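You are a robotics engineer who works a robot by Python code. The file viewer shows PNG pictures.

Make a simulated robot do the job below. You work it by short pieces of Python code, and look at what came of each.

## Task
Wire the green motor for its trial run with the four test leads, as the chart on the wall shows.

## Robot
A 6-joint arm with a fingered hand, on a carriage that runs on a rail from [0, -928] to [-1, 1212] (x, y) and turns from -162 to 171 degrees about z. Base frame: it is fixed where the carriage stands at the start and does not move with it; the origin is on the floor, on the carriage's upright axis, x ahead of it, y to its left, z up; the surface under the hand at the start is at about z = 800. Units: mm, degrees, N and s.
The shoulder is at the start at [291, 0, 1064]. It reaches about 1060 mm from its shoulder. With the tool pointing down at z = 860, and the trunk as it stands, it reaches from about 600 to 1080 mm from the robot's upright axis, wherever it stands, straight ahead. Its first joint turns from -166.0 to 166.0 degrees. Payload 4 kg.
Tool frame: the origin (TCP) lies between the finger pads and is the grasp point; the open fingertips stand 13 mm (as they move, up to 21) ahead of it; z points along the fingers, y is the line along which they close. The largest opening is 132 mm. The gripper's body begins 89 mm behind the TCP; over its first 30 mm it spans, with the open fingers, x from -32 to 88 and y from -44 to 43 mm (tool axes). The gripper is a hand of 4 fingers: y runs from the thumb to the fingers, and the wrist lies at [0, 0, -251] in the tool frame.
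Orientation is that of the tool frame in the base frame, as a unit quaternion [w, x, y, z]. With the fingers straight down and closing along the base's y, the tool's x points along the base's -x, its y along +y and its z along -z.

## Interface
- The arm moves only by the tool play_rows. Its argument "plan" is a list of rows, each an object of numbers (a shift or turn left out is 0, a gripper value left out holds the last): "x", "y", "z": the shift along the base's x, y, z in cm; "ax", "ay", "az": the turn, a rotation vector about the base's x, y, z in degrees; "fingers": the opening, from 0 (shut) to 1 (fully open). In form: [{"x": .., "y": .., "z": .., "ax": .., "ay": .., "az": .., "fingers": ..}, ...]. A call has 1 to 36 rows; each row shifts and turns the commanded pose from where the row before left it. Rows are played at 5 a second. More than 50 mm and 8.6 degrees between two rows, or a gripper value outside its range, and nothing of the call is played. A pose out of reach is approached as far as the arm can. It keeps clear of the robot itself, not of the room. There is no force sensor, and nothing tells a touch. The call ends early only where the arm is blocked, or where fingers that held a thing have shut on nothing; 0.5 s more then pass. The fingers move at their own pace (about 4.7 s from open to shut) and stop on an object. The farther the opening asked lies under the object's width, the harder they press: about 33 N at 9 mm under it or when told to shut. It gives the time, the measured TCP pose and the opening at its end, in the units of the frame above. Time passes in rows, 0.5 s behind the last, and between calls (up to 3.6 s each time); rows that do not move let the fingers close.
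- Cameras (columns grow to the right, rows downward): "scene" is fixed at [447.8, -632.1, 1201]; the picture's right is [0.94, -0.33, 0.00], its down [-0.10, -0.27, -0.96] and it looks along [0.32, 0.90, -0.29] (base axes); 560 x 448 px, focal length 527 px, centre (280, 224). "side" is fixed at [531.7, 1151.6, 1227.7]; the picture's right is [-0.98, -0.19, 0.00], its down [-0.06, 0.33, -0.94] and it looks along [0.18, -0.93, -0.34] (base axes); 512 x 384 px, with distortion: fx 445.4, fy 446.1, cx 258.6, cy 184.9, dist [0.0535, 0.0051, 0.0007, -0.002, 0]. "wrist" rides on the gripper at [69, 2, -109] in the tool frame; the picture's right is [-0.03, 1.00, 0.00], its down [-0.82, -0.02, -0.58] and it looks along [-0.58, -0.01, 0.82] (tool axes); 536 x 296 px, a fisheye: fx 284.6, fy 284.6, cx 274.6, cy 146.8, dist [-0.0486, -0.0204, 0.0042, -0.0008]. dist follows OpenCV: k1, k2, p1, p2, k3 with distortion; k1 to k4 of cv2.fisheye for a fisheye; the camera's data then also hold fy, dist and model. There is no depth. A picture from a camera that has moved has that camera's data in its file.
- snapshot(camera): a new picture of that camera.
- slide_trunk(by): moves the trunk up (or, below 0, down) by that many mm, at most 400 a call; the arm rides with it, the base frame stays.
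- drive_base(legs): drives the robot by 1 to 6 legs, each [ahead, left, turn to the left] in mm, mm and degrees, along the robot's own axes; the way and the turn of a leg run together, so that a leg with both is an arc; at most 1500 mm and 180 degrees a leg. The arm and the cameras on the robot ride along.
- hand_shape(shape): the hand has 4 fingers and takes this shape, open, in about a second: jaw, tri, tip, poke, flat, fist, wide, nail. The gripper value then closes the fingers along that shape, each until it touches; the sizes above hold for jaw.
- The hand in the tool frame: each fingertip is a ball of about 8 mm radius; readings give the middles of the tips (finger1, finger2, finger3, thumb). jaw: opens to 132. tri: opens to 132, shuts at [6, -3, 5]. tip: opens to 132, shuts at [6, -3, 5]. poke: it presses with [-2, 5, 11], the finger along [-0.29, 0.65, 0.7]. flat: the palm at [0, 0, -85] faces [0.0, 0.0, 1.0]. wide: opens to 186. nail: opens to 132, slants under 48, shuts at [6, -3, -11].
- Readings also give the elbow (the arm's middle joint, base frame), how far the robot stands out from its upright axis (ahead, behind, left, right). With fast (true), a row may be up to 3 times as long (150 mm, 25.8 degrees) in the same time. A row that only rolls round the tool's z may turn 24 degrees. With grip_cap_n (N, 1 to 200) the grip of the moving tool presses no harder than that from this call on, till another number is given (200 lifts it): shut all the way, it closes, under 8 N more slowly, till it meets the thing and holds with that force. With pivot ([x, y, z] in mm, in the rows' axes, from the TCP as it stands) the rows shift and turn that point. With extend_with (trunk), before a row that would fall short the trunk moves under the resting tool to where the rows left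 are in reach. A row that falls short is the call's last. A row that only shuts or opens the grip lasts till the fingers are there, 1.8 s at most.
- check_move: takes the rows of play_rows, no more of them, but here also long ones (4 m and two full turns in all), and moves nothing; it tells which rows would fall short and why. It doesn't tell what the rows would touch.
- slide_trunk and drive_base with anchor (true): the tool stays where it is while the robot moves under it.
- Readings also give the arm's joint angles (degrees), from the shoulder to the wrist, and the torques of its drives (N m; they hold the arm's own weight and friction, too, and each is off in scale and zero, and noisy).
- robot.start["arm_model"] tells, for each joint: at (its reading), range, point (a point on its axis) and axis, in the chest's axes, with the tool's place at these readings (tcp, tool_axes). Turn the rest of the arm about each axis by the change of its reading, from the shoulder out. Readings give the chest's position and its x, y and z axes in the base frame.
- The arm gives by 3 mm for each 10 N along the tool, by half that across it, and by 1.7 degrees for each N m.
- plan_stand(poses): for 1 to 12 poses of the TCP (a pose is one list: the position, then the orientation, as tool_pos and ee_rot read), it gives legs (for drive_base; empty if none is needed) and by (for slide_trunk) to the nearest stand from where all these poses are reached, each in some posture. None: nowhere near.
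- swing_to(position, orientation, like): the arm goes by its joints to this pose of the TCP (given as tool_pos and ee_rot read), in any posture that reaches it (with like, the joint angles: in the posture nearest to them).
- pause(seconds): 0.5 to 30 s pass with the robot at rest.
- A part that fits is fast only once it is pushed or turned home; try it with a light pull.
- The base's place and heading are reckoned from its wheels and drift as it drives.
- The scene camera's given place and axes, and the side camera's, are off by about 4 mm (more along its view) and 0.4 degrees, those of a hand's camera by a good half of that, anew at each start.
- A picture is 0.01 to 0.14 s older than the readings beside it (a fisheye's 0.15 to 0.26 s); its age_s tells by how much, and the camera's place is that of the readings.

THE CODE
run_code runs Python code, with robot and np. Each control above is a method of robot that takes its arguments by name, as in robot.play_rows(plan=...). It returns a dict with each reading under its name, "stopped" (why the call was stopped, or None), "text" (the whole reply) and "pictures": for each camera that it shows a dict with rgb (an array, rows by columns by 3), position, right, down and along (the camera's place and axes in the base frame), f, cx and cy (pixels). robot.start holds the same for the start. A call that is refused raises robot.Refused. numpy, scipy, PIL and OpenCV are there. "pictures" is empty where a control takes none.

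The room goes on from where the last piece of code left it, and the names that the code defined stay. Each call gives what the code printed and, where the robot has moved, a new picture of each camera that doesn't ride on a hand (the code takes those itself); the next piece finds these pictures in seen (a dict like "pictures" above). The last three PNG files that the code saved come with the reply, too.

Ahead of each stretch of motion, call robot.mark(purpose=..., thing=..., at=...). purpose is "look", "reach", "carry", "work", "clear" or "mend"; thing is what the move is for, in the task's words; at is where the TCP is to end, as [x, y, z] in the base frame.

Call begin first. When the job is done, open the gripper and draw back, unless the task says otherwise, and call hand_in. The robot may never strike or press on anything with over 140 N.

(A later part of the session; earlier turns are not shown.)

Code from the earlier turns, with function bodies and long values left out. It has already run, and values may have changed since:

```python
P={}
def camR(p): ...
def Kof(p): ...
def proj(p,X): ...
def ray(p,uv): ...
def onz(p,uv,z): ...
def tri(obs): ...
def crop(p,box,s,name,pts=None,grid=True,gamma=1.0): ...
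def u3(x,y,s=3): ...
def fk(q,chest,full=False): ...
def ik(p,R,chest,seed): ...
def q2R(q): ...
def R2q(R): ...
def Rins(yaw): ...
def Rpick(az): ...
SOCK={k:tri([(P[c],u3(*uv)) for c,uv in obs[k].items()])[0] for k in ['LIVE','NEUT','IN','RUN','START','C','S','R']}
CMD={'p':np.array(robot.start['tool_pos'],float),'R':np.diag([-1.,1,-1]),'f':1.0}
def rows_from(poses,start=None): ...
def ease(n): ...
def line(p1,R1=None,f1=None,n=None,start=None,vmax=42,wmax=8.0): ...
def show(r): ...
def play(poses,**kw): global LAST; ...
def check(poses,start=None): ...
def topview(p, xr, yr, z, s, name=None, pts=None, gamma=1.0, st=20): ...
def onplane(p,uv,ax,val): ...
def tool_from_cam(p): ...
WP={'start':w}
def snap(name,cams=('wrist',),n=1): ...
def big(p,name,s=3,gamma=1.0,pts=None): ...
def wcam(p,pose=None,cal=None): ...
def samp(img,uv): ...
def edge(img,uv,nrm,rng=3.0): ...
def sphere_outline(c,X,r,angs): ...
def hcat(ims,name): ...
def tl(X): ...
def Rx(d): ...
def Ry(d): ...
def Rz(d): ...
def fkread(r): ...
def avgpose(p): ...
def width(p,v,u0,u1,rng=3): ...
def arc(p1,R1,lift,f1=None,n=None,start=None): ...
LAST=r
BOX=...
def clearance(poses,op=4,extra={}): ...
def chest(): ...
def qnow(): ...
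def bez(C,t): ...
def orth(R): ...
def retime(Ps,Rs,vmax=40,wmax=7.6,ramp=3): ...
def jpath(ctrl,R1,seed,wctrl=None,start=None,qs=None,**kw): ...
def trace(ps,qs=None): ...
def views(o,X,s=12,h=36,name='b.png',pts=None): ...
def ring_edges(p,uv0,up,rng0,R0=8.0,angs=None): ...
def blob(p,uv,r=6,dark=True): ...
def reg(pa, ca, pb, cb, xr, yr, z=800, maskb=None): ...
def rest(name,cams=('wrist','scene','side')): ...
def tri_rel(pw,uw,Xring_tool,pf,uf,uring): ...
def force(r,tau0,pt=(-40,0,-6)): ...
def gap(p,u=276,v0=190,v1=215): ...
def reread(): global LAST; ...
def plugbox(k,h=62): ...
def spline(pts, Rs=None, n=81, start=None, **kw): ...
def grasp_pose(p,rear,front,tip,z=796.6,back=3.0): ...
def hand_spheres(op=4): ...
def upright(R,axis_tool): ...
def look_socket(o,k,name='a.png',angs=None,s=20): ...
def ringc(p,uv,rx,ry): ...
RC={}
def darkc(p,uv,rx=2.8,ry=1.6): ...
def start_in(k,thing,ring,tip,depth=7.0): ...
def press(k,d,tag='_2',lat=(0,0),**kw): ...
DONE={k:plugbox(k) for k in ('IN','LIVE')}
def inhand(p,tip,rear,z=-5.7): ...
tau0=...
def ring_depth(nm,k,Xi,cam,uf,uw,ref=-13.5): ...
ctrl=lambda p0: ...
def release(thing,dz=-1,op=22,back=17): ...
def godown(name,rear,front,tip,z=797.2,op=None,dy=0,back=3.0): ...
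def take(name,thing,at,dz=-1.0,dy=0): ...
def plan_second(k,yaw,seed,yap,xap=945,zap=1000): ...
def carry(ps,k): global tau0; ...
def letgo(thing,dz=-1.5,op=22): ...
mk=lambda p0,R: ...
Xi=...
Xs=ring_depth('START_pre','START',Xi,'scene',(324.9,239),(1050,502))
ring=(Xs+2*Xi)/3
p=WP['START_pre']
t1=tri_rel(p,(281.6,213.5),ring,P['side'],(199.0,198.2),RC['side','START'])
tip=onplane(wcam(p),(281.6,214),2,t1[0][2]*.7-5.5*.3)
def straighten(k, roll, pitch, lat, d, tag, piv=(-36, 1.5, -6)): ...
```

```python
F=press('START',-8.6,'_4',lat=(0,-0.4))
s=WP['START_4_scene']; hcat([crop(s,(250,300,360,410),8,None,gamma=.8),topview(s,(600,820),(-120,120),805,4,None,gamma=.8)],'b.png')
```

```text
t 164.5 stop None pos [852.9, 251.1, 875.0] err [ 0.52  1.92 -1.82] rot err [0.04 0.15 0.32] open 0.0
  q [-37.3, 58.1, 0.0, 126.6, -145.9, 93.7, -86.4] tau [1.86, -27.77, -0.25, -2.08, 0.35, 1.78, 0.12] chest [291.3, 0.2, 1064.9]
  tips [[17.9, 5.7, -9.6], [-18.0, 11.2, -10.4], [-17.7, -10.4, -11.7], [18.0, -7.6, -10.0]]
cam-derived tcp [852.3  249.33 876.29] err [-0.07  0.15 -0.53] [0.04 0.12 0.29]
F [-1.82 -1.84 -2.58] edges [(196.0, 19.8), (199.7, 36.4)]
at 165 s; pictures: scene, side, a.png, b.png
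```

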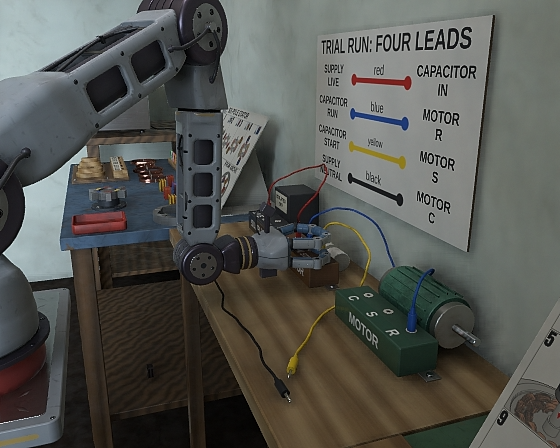

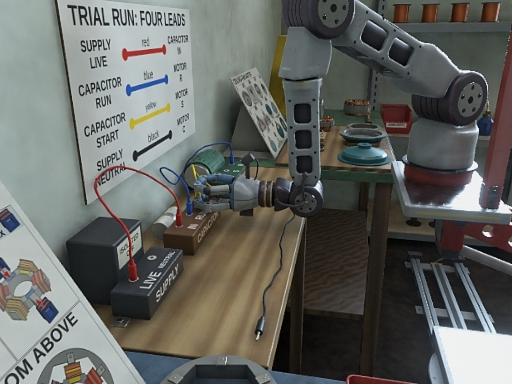

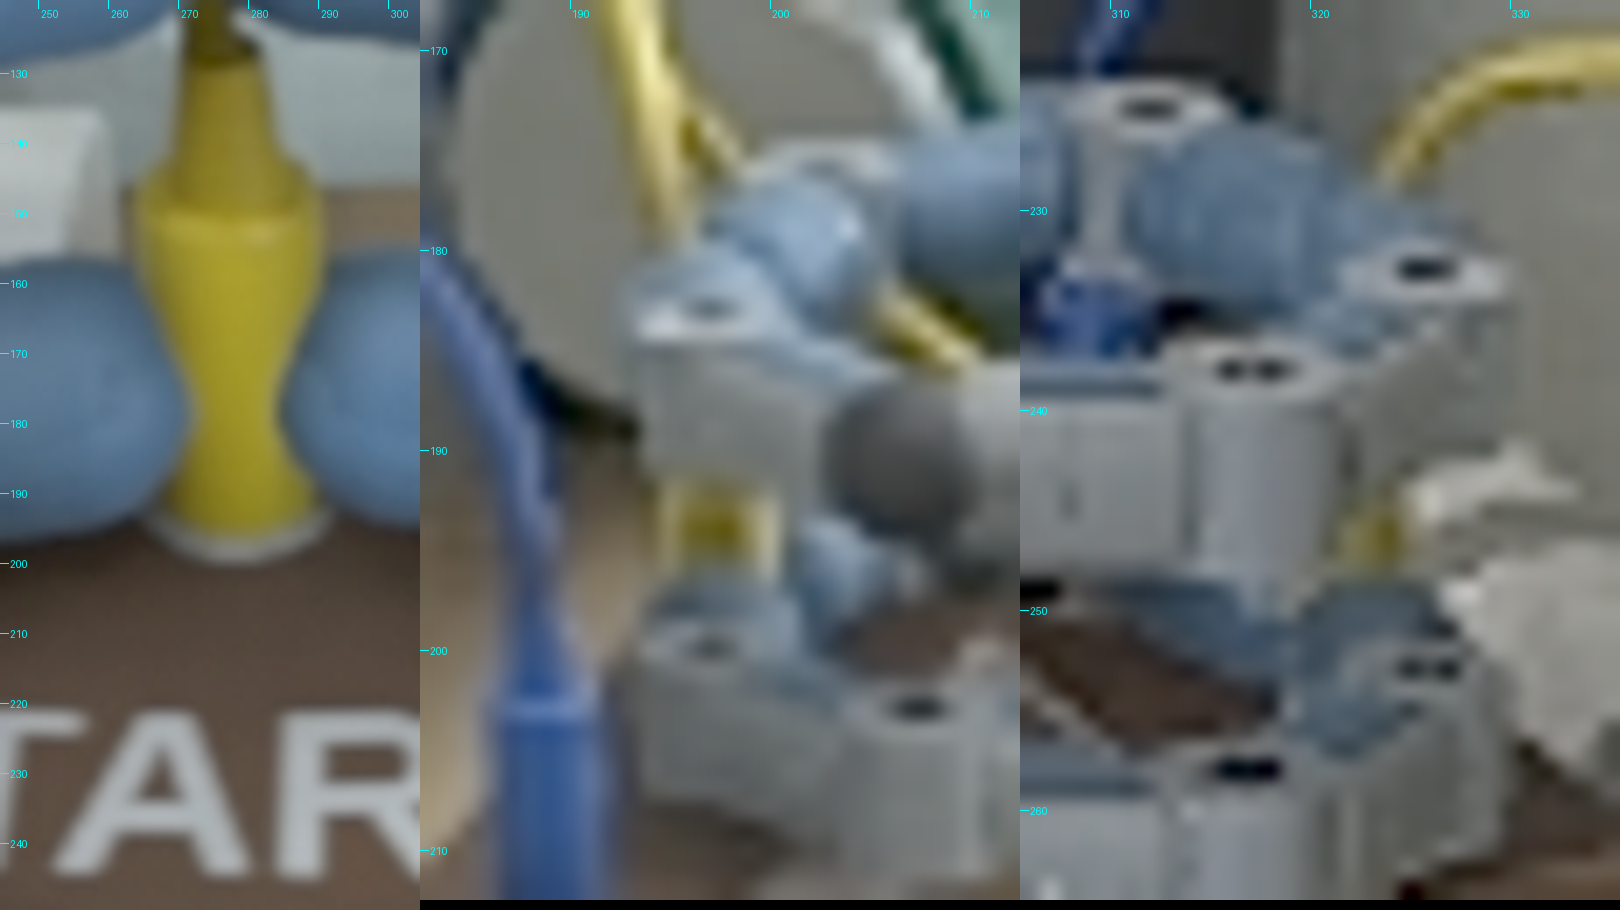

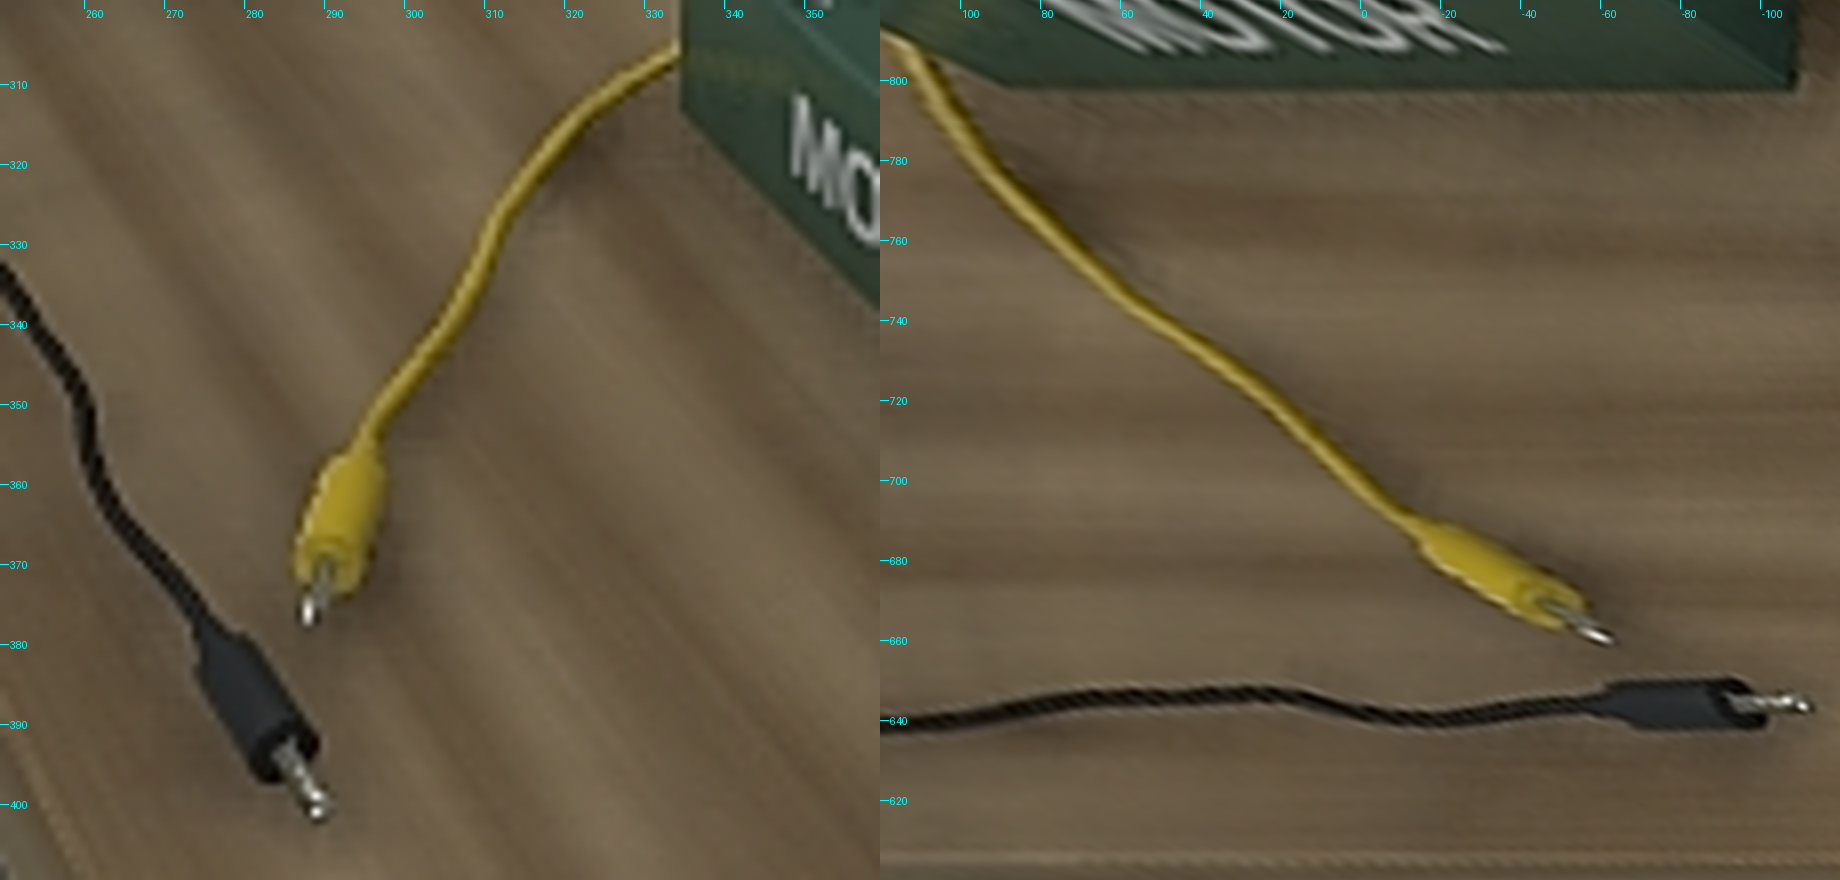

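```python
DONE['START']=plugbox('START'); DONE['STARTcord']=([840,120,800],[900,240,945])
Rg=Rpick(-121); tgt=np.array([678,-29,842.])-Rg@np.array([-18,0,0])
mk=lambda p0,R:jpath([p0-R[:,2]*110+[0,0,25],[740,90,945],tgt+[0,0,65],tgt],Rg,[2,28,131,0,21,29],wctrl=[[0.1,0,0],[.8,.6,.6]])
ps=mk(CMD['p'],CMD['R']); print(len(ps),clearance(ps,22,DONE)); trace(ps); r=check(ps)
```

```text
q [ -37.25   58.08  126.73 -145.67   93.91  -86.27] -> [  1.99  25.94 132.62  -0.    21.43  29.01] 0.0
qmin [ -48.66   24.2   123.97 -145.67   21.43  -86.27] qmax [  1.99  58.08 136.42  -0.    93.91  29.01]
43 {'table': (22.9, 0), 'cap': (3.4, 0), 'mot': (58.2, 42), 'cyl': (27.0, 0), 'IN': (59.9, 0), 'RUN': (6.8, 0), 'RUNcord': (16.8, 0), 'START': (2.6, 0), 'STARTcord': (-5.4, 0)}
[846. 249. 878.] [ -38.   58.  128. -145.   94.  -86.] 0.0 z [ 1.    0.05 -0.01] x [ 0.01 -0.01  1.  ]
[828. 245. 883.] [ -40.   56.  131. -142.   93.  -86.] 0.0 z [ 1.    0.03 -0.03] x [ 0.03 -0.01  1.  ]
[802. 231. 892.] [ -43.   53.  134. -135.   92.  -83.] 0.0 z [ 1.   -0.04 -0.07] x [ 0.06 -0.04  1.  ]
[784. 214. 899.] [ -45.   51.  136. -127.   89.  -78.] 0.0 z [ 0.99 -0.14 -0.09] x [ 0.08 -0.12  0.99]
[773. 199. 903.] [ -47.   49.  136. -120.   86.  -74.] 0.0 z [ 0.97 -0.23 -0.11] x [ 0.07 -0.2   0.98]
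[765. 186. 907.] [ -48.   48.  136. -115.   84.  -71.] 0.0 z [ 0.94 -0.31 -0.13] x [ 0.04 -0.29  0.96]
[759. 174. 909.] [ -48.   47.  136. -109.   82.  -67.] 0.0 z [ 0.91 -0.38 -0.15] x [ 0.   -0.37  0.93]
[754. 163. 911.] [ -49.   46.  135. -104.   80.  -64.] 0.0 z [ 0.88 -0.45 -0.18] x [-0.05 -0.45  0.89]
[749. 153. 912.] [ -49.   45.  134. -100.   78.  -61.] 0.0 z [ 0.84 -0.51 -0.2 ] x [-0.11 -0.51  0.85]
[745. 143. 913.] [-48.  44. 133. -96.  76. -58.] 0.0 z [ 0.79 -0.56 -0.23] x [-0.18 -0.57  0.8 ]
[742. 135. 914.] [-48.  43. 132. -92.  75. -56.] 0.0 z [ 0.75 -0.61 -0.26] x [-0.25 -0.62  0.74]
[739. 126. 914.] [-47.  41. 131. -88.  73. -53.] 0.0 z [ 0.7  -0.65 -0.29] x [-0.32 -0.66  0.68]
[736. 119. 914.] [-46.  40. 130. -84.  71. -50.] 0.0 z [ 0.65 -0.69 -0.33] x [-0.4  -0.68  0.61]
[733. 111. 914.] [-45.  39. 130. -81.  70. -48.] 0.0 z [ 0.6  -0.71 -0.37] x [-0.48 -0.69  0.54]
[731. 104. 914.] [-44.  38. 129. -77.  68. -45.] 0.0 z [ 0.54 -0.73 -0.41] x [-0.56 -0.68  0.47]
[728.  97. 914.] [-42.  37. 128. -74.  67. -43.] 0.0 z [ 0.49 -0.75 -0.45] x [-0.64 -0.66  0.4 ]
[726.  91. 913.] [-41.  36. 127. -71.  65. -40.] 0.0 z [ 0.44 -0.75 -0.49] x [-0.71 -0.62  0.33]
[724.  84. 912.] [-39.  35. 126. -68.  63. -38.] 0.0 z [ 0.38 -0.76 -0.53] x [-0.78 -0.57  0.25]
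[721.  78. 912.] [-37.  34. 126. -64.  62. -35.] 0.0 z [ 0.33 -0.75 -0.57] x [-0.84 -0.51  0.18]
[719.  72. 911.] [-36.  33. 125. -61.  60. -33.] 0.0 z [ 0.28 -0.74 -0.61] x [-0.89 -0.44  0.12]
[717.  66. 910.] [-34.  32. 125. -58.  59. -30.] 0.0 z [ 0.23 -0.72 -0.65] x [-0.93 -0.35  0.06]
[715.  60. 908.] [-32.  31. 125. -55.  57. -28.] 0.0 z [ 0.19 -0.7  -0.69] x [-0.97 -0.26 -0.  ]
[713.  55. 907.] [-30.  30. 124. -52.  56. -25.] 0.0 z [ 0.14 -0.67 -0.73] x [-0.99 -0.15 -0.05]
[712.  49. 906.] [-28.  29. 124. -49.  54. -23.] 0.0 z [ 0.1  -0.64 -0.76] x [-0.99 -0.05 -0.1 ]
[710.  44. 904.] [-26.  29. 124. -46.  53. -20.] 0.0 z [ 0.07 -0.61 -0.79] x [-0.99  0.07 -0.13]
[708.  39. 902.] [-24.  28. 124. -43.  51. -18.] 0.0 z [ 0.03 -0.57 -0.82] x [-0.97  0.18 -0.17]
[706.  34. 900.] [-22.  27. 124. -41.  49. -15.] 0.0 z [ 0.01 -0.53 -0.85] x [-0.94  0.29 -0.19]
[704.  29. 898.] [-20.  27. 124. -38.  48. -13.] 0.0 z [-0.02 -0.49 -0.87] x [-0.89  0.4  -0.21]
[703.  24. 896.] [-18.  26. 124. -35.  46. -10.] 0.0 z [-0.04 -0.44 -0.9 ] x [-0.83  0.51 -0.22]
[701.  20. 893.] [-16.  26. 125. -32.  44.  -7.] 0.0 z [-0.06 -0.4  -0.92] x [-0.76  0.61 -0.22]
[699.  15. 890.] [-14.  25. 125. -29.  43.  -5.] 0.0 z [-0.07 -0.35 -0.93] x [-0.68  0.7  -0.22]
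[698.  11. 887.] [-12.  25. 126. -26.  41.  -2.] 0.0 z [-0.08 -0.31 -0.95] x [-0.59  0.78 -0.21]
[696.   7. 884.] [-10.  25. 126. -23.  39.   1.] 0.0 z [-0.08 -0.27 -0.96] x [-0.48  0.85 -0.2 ]
[695.   3. 881.] [ -8.  24. 127. -21.  37.   4.] 0.0 z [-0.08 -0.23 -0.97] x [-0.37  0.91 -0.18]
[693.  -0. 877.] [ -6.  24. 127. -18.  35.   7.] 0.0 z [-0.08 -0.19 -0.98] x [-0.26  0.95 -0.16]
[692.  -3. 873.] [ -5.  24. 128. -15.  33.  10.] 0.0 z [-0.07 -0.15 -0.99] x [-0.14  0.98 -0.14]
[691.  -6. 868.] [ -3.  24. 129. -12.  32.  13.] 0.0 z [-0.07 -0.11 -0.99] x [-0.02  0.99 -0.11]
[690.  -9. 864.] [ -2.  24. 130.  -9.  29.  16.] 0.0 z [-0.05 -0.08 -1.  ] x [ 0.11  0.99 -0.09]
[689. -11. 858.] [ -0.  25. 131.  -7.  27.  20.] 0.0 z [-0.04 -0.05 -1.  ] x [ 0.23  0.97 -0.06]
[688. -12. 852.] [  1.  25. 131.  -4.  25.  23.] 0.0 z [-0.03 -0.03 -1.  ] x [ 0.35  0.94 -0.04]
[687. -13. 847.] [  2.  25. 132.  -2.  23.  26.] 0.0 z [-0.01 -0.01 -1.  ] x [ 0.44  0.9  -0.02]
[687. -14. 843.] [  2.  26. 132.  -0.  22.  28.] 0.0 z [-0. -0. -1.] x [ 0.5   0.87 -0.  ]
[687. -14. 842.] [  2.  26. 133.  -0.  21.  29.] 0.0 z [ 0.  0. -1.] x [0.52 0.86 0.  ]
Traceback (most recent call last):
  File "code73", line 5, in <module>
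    ps=mk(CMD['p'],CMD['R']); print(len(ps),clearance(ps,22,DONE)); trace(ps); r=check(ps)
                                                                                 ~~~~~^^^^
  File "code4", line 35, in check
    r=robot.check_move(plan=rows_from(poses,start)); print(r['text']); return r
Refused: the rows must be a list of 1 to 36 entries
at 165 s; pictures: none, as the robot has not moved
```

```python
mk=lambda p0,R:jpath([p0-R[:,2]*110+[0,0,25],[740,90,945],tgt+[0,0,65],tgt],Rg,[2,28,131,0,21,29],wctrl=[[0.1,0,0],[.8,.6,.6]],wmax=9.7)
ps=mk(CMD['p'],CMD['R']); print(len(ps)); r=check(ps)
if 'every row is in reach' in r['text']:
    ps=mk(*letgo('yellow plug in CAPACITOR START',dz=-0.7))
    robot.mark(purpose='reach',thing='yellow lead, plug for MOTOR S',at=[tgt[0],tgt[1],797])
    r=play(ps,fast=True); o=rest('yelB_pre'); p=o['wrist']; big(p,'b.png'); views(o,SOCK['RUN'],name='a.png')
```

```text
q [ -37.25   58.08  126.73 -145.67   93.91  -86.27] -> [  1.99  25.94 132.62  -0.    21.43  29.01] 0.0
qmin [ -48.66   24.2   123.97 -145.67   21.43  -86.27] qmax [  1.99  58.08 136.42  -0.    93.91  29.01]
35
every row is in reach
fingertips at the last pose, as now bent (base frame): [[702.0, 1.0, 851.0], [688.0, -33.0, 852.0], [670.0, -22.0, 853.0], [691.0, 7.0, 851.0]]
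t 166.2 stop None pos [853.1, 250.7, 875.4] err [ 0.72  1.52 -0.72] rot err [ 0.04 -0.09 -0.01] open 22.5
  q [-37.3, 58.1, 0.0, 126.5, -145.9, 93.9, -86.4] tau [-0.38, -26.03, 0.26, -1.2, 0.04, 1.26, 0.16] chest [291.3, 0.1, 1065.0]
  tips [[17.5, 19.3, -11.2], [-17.6, 18.9, -10.8], [-17.2, -20.1, -10.3], [18.8, -19.2, -11.0]]
q [ -37.27   58.18  126.67 -145.66   93.95  -86.25] -> [  1.98  25.94 132.62  -0.    21.43  29.02] 0.0
qmin [ -48.68   24.21  123.96 -145.66   21.43  -86.25] qmax [  1.98  58.18 136.38  -0.    93.95  29.02]
t 173.7 stop None pos [688.0, -11.4, 842.8] err [0.73 2.17 0.8 ] rot err [-0.01  0.26 -0.08] open 22.5
  q [1.7, 26.0, 0.0, 132.4, -0.1, 21.8, 29.5] tau [0.28, -19.46, -0.66, -4.36, -0.04, -0.06, 0.11] chest [291.2, 0.1, 1065.0]
  tips [[17.5, 19.3, -11.2], [-17.6, 18.9, -10.8], [-18.3, -18.9, -10.9], [18.8, -19.2, -11.0]]
cam-derived tcp [685.42 -12.65 840.83] err [-1.85  0.93 -1.17] [-0.03  0.31 -0.03]
at 174 s; pictures: scene, side, b.png, a.png
```

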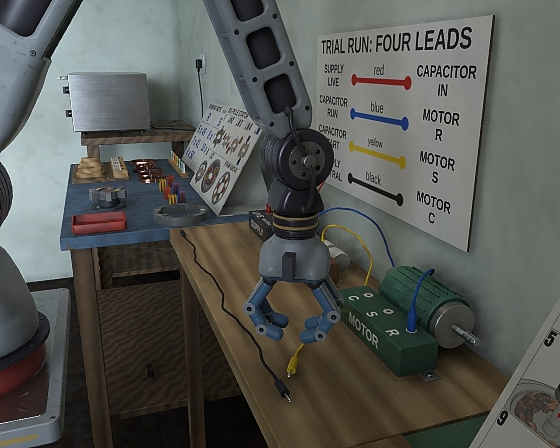

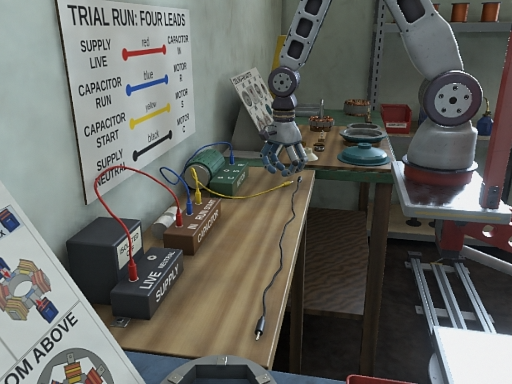

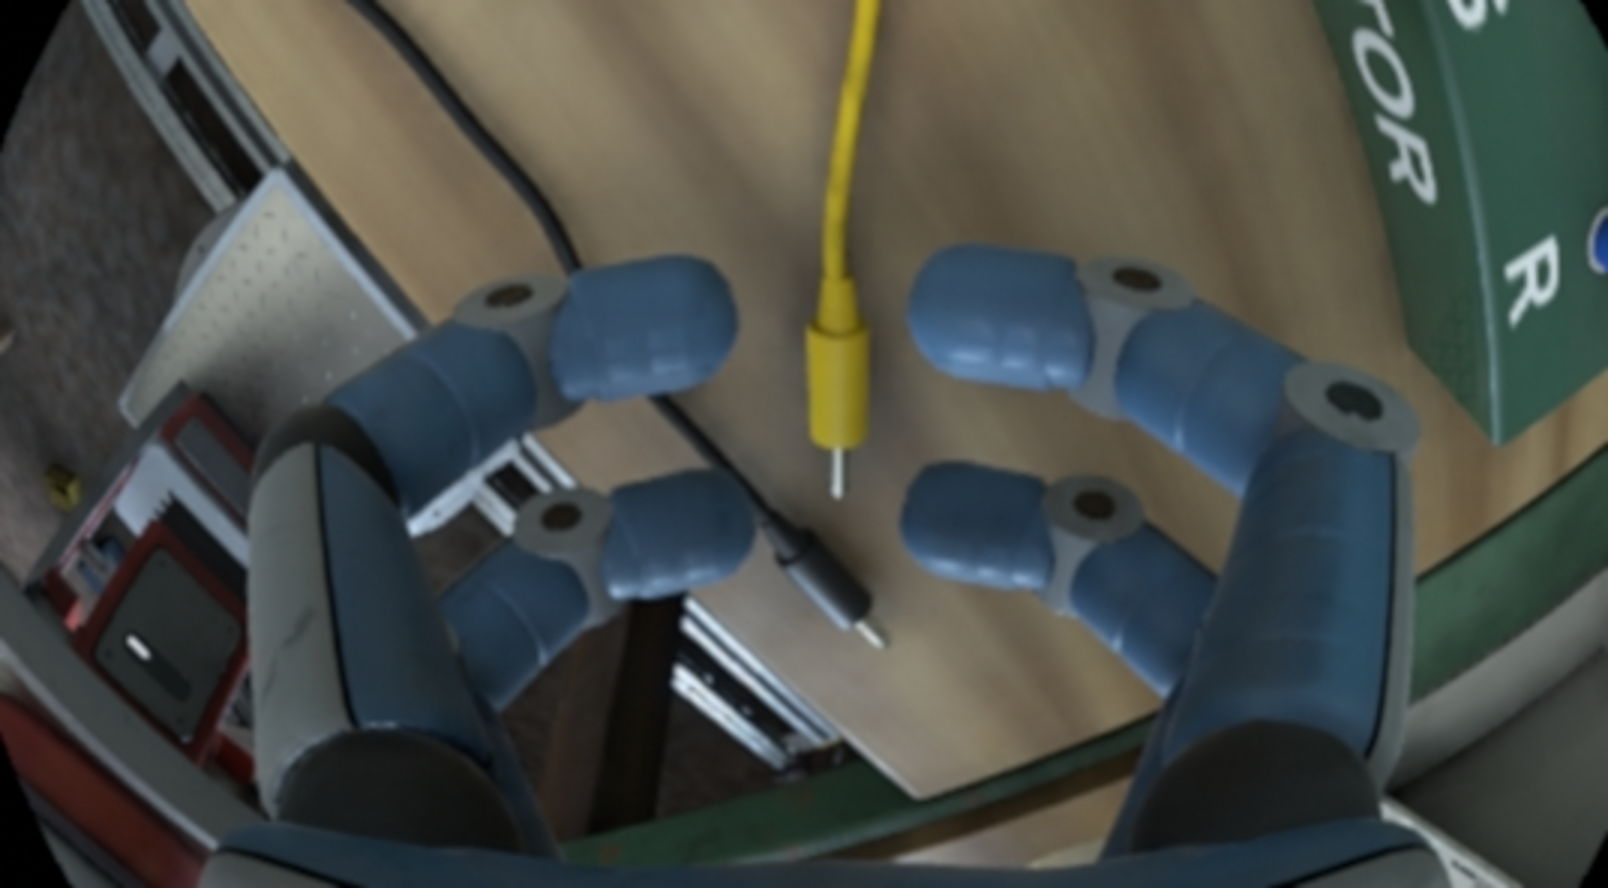

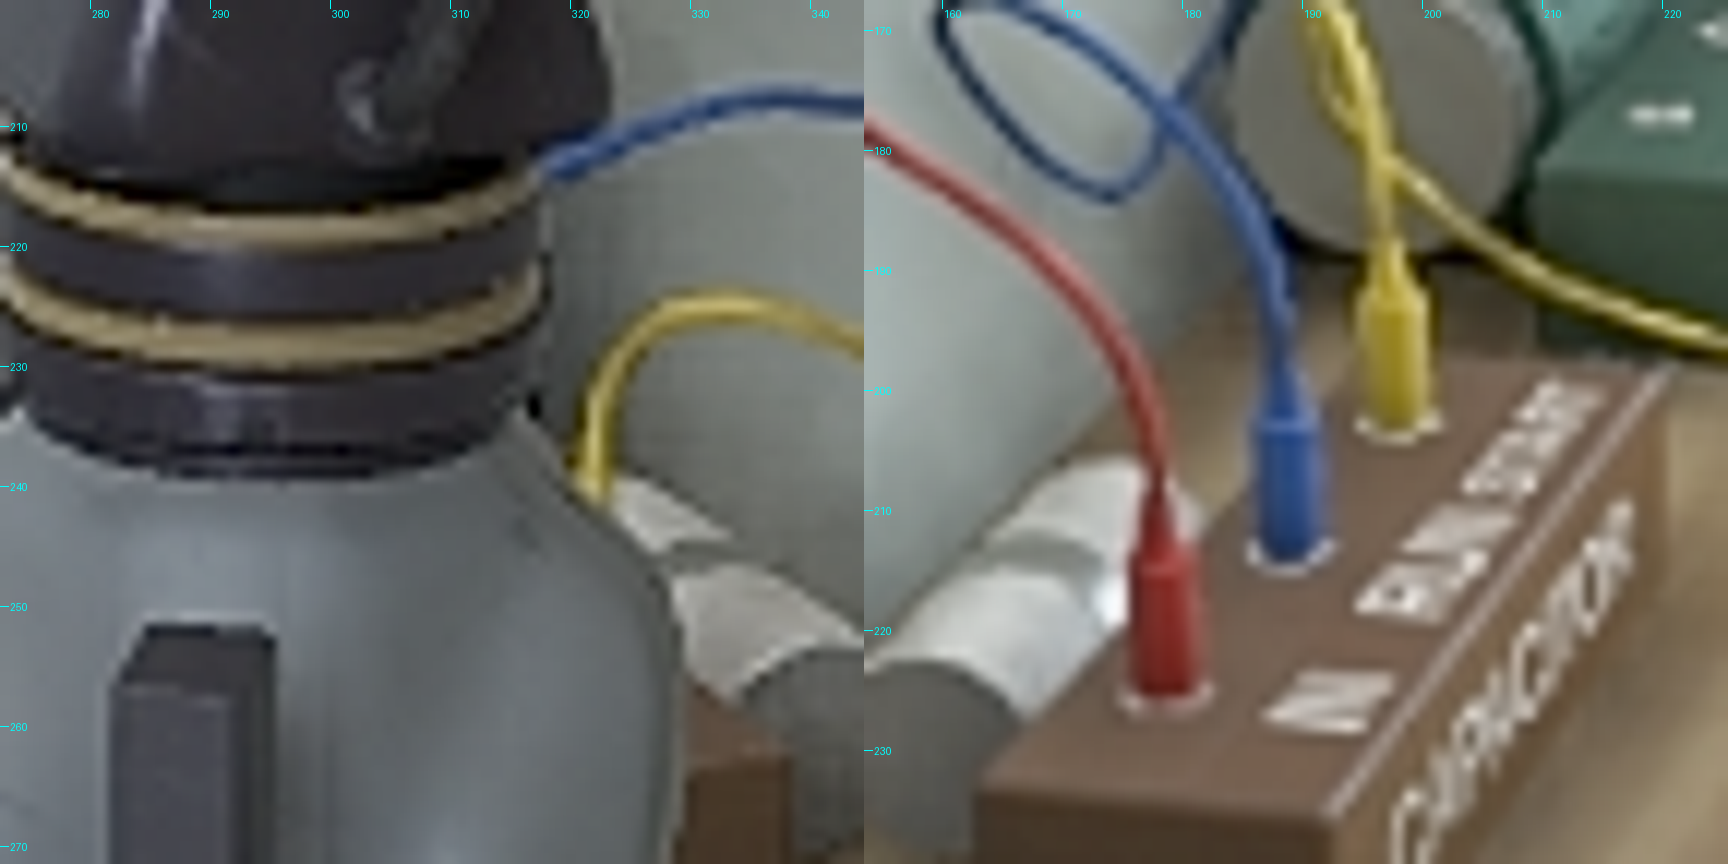

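```python
godown('yelB',(838,324),(838,442),(838,498))
```

```text
plug [685.37 -21.39 805.6 ] [670.58 -44.97 805.6 ] [662.55 -57.81 805.6 ] az -122.05994116665924 tgt [689.12 -15.38 797.2 ]
{'table': (-0.8, 6), 'mot': (41.9, 6)}
t 175.3 stop None pos [691.5, -13.9, 798.1] err [2.38 1.48 0.9 ] rot err [-0.16  0.04  0.21] open 22.6
  q [1.8, 32.5, 0.0, 132.1, -0.4, 15.5, 30.3] tau [-1.03, -18.84, 0.45, -2.87, 0.08, 0.06, 0.15] chest [291.2, 0.1, 1065.1]
  tips [[17.5, 19.3, -11.2], [-17.6, 18.9, -10.8], [-18.3, -18.9, -10.9], [18.8, -19.2, -11.0]]
cam-derived tcp [688.14 -15.72 797.05] err [-0.99 -0.34 -0.15] [-0.16  0.13  0.3 ]
F [-0.72  1.84  0.62]
at 176 s; pictures: scene, side, a.png
```

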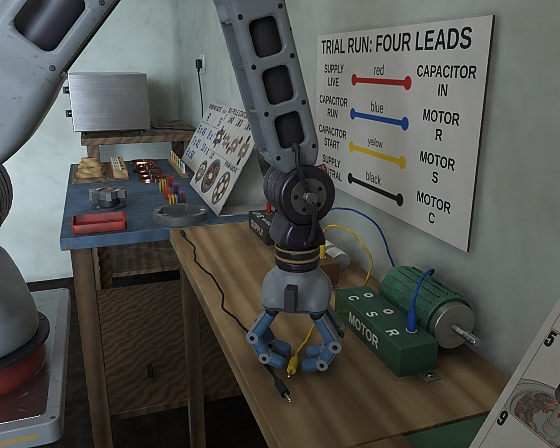

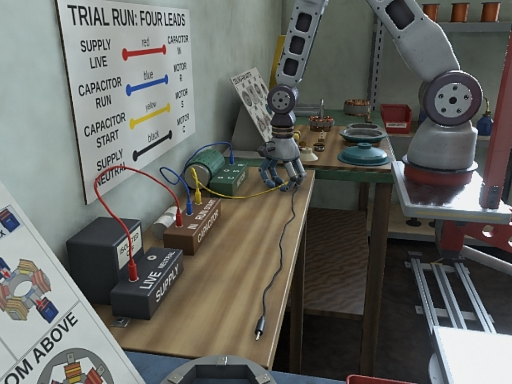

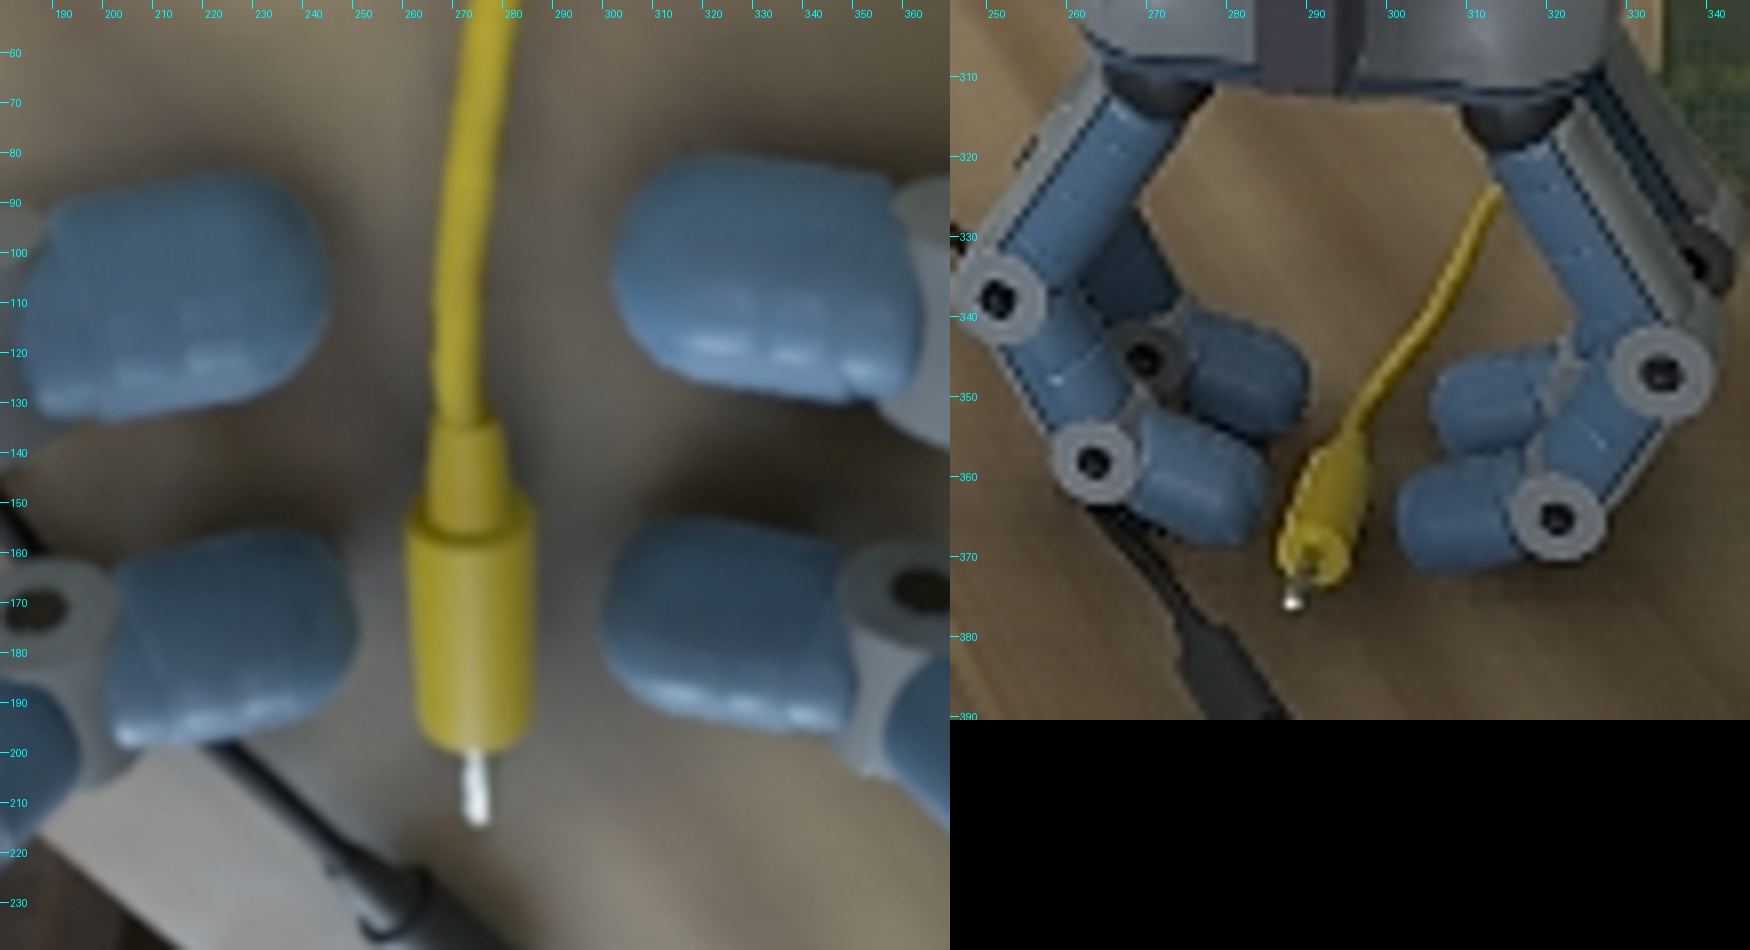

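```python
c=wcam(WP['yelB_down'])
for px in [(180,150),(188,159),(224,198),(245,220),(257,230)]:
    print(px,onplane(c,px,2,-5))
```

```text
(180, 150) [ -6.61 -44.88  -5.  ]
(188, 159) [-12.04 -41.92  -5.  ]
(224, 198) [-38.48 -27.66  -5.  ]
(245, 220) [-56.63 -18.16  -5.  ]
(257, 230) [-66.05 -11.94  -5.  ]
at 176 s; pictures: none, as the robot has not moved
```

```python
o=take('yelB','yellow lead, free plug, to MOTOR S',[845,-2,900],dz=-1.0)
```

```text
t 177.9 stop None pos [691.7, -13.7, 797.7] err [2.58 1.68 1.5 ] rot err [ 0.06 -0.1   0.37] open 3.7
  q [1.9, 32.5, 0.0, 132.2, 0.0, 15.4, 29.8] tau [-0.1, -18.94, 0.19, -2.6, -0.07, 0.22, 0.2] chest [291.2, 0.1, 1065.1]
  tips [[18.0, 6.9, -10.7], [-17.7, 11.5, -11.0], [-18.8, -11.6, -10.0], [18.2, -9.1, -11.0]]
cam-derived tcp [688.35 -15.51 796.66] err [-0.78 -0.12  0.46] [-0.04  0.04  0.33]
t 179.1 stop None pos [689.5, -13.9, 823.3] err [ 0.38  1.48 -0.9 ] rot err [-0.11  0.2   0.21] open 3.2
  q [2.0, 28.6, 0.0, 132.4, -0.4, 19.1, 30.1] tau [-0.39, -19.23, -0.29, -4.1, -0.09, 0.09, 0.22] chest [291.3, 0.1, 1065.0]
  tips [[18.0, 6.9, -10.7], [-17.7, 11.5, -11.0], [-18.8, -11.6, -10.0], [18.2, -9.1, -11.0]]
cam-derived tcp [688.52 -17.19 822.18] err [-0.6  -1.81 -2.02] [-0.1   0.12  0.27]
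at 179 s; pictures: scene, side, a.png
```

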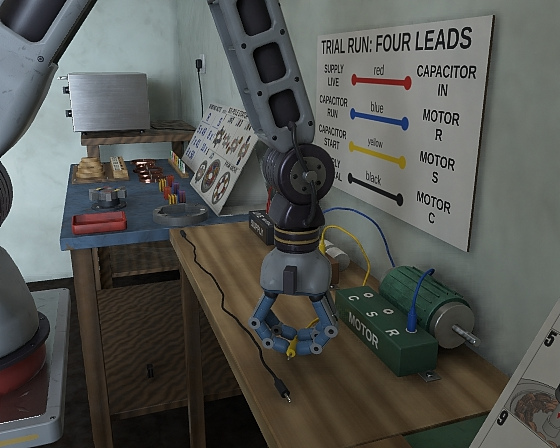

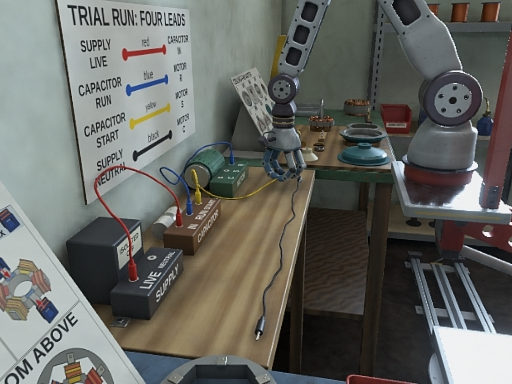

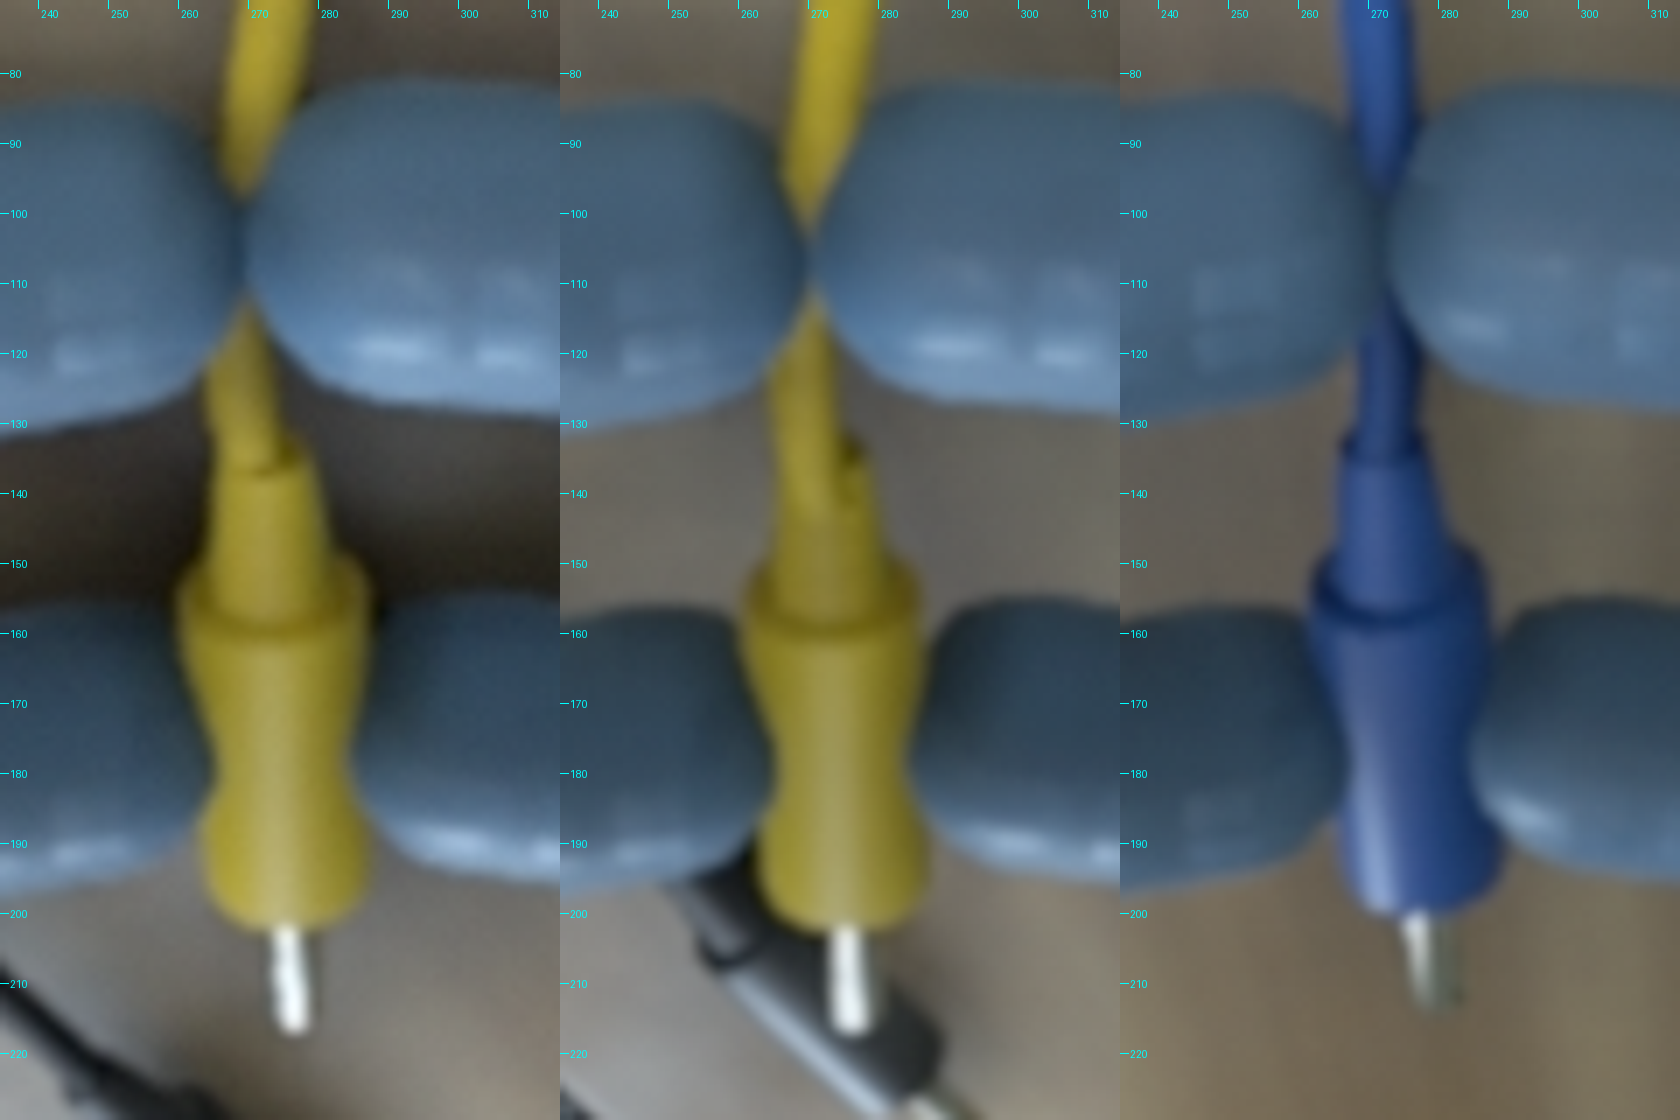

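```python
TIP,AX=inhand(WP['yelB_lift'],(277,216.5),(273.5,154),-6.5)
print(np.degrees(np.arctan2(AX[1],-AX[0])),np.degrees(np.arctan2(AX[2],-AX[0])))
k='S'
for yaw in (-12,-16,-20):
    R1=upright(Rins(yaw),[AX[0],AX[1]*.7,AX[2]])
    fin=SOCK[k]*[1,1,0]+[0,0,832]-R1@TIP
    print(yaw,fin,clearance([(fin,R1,0)],4,DONE),clearance([(fin,R1,0)],22,DONE))
print(DONE)
print(BOX)
```

```text
tip [-51.98   0.19  -6.5 ] rear [-8.22 -0.5  -7.3 ]
0.9018854527377599 1.0474109457630079
-12 [852.62  -3.63 883.85] {'table': (30.4, 0), 'mot': (-3.0, 0), 'motor': (10.7, 0), 'R': (15.7, 0), 'STARTcord': (54.6, 0)} {'table': (30.4, 0), 'mot': (9.7, 0), 'motor': (9.0, 0), 'R': (8.4, 0), 'STARTcord': (48.4, 0)}
-16 [852.47  -4.13 883.85] {'table': (30.4, 0), 'mot': (-3.0, 0), 'motor': (8.6, 0), 'R': (17.5, 0), 'STARTcord': (51.7, 0)} {'table': (30.4, 0), 'mot': (9.7, 0), 'motor': (6.1, 0), 'R': (10.9, 0), 'STARTcord': (45.4, 0)}
-20 [852.28  -4.61 883.85] {'table': (30.4, 0), 'mot': (-3.0, 0), 'motor': (6.3, 0), 'R': (19.4, 0), 'STARTcord': (49.2, 0)} {'table': (30.4, 0), 'mot': (9.7, 0), 'motor': (3.2, 0), 'R': (13.6, 0), 'STARTcord': (43.0, 0)}
{'IN': ([np.float64(836.6374795506955), np.float64(364.91239580215836), 845], [np.float64(850.6374795506955), np.float64(378.91239580215836), 907]), 'LIVE': ([np.float64(836.6311818180492), np.float64(567.6582802913391), 845], [np.float64(850.6311818180492), np.float64(581.6582802913391), 907]), 'R': ([np.float64(837.837299571274), np.float64(-70.18665988283789), 845], [np.float64(851.837299571274), np.float64(-56.186659882837894), 907]), 'INcord': ([845, 365, 900], [900, 400, 930]), 'RUN': ([np.float64(836.9711301508529), np.float64(302.76559096158906), 845], [np.float64(850.9711301508529), np.float64(316.76559096158906), 907]), 'RUNcord': ([860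, 240, 900], [930, 310, 950]), 'START': ([np.float64(837.343782557114), np.float64(240.91012282465283), 845], [np.float64(851.343782557114), np.float64(254.91012282465283), 907]), 'STARTcord': ([840, 120, 800], [900, 240, 945])}
{'table': ([605, -700, 700], [940, 1500, 800]), 'sup': ([798, 459, 800], [860, 613, 846]), 'cap': ([798, 215, 800], [860, 409, 846]), 'mot': ([802, -101, 800], [861, 96, 845]), 'tall': ([864, 486, 800], [945, 592, 911]), 'cyl': ([865, 258, 800], [905, 355, 842]), 'motor': ([864, -80, 800], [945, 78, 888]), 'wall': ([938, -900, 700], [1000, 1500, 2000]), 'easel0': ([750, 700, 800], [940, 1100, 848]), 'easel1': ([775, 700, 800], [940, 1100, 896]), 'easel2': ([800, 700, 800], [940, 1100, 944]), 'easel3': ([825, 700, 800], [940, 1100, 992]), 'easel4': ([850, 700, 800], [940, 1100, 1040]), 'easel5': ([875, 700, 800], [940, 1100, 1088]), 'ring': ([610, 690, 800], [760, 840, 835])}
at 179 s; pictures: none, as the robot has not moved
```

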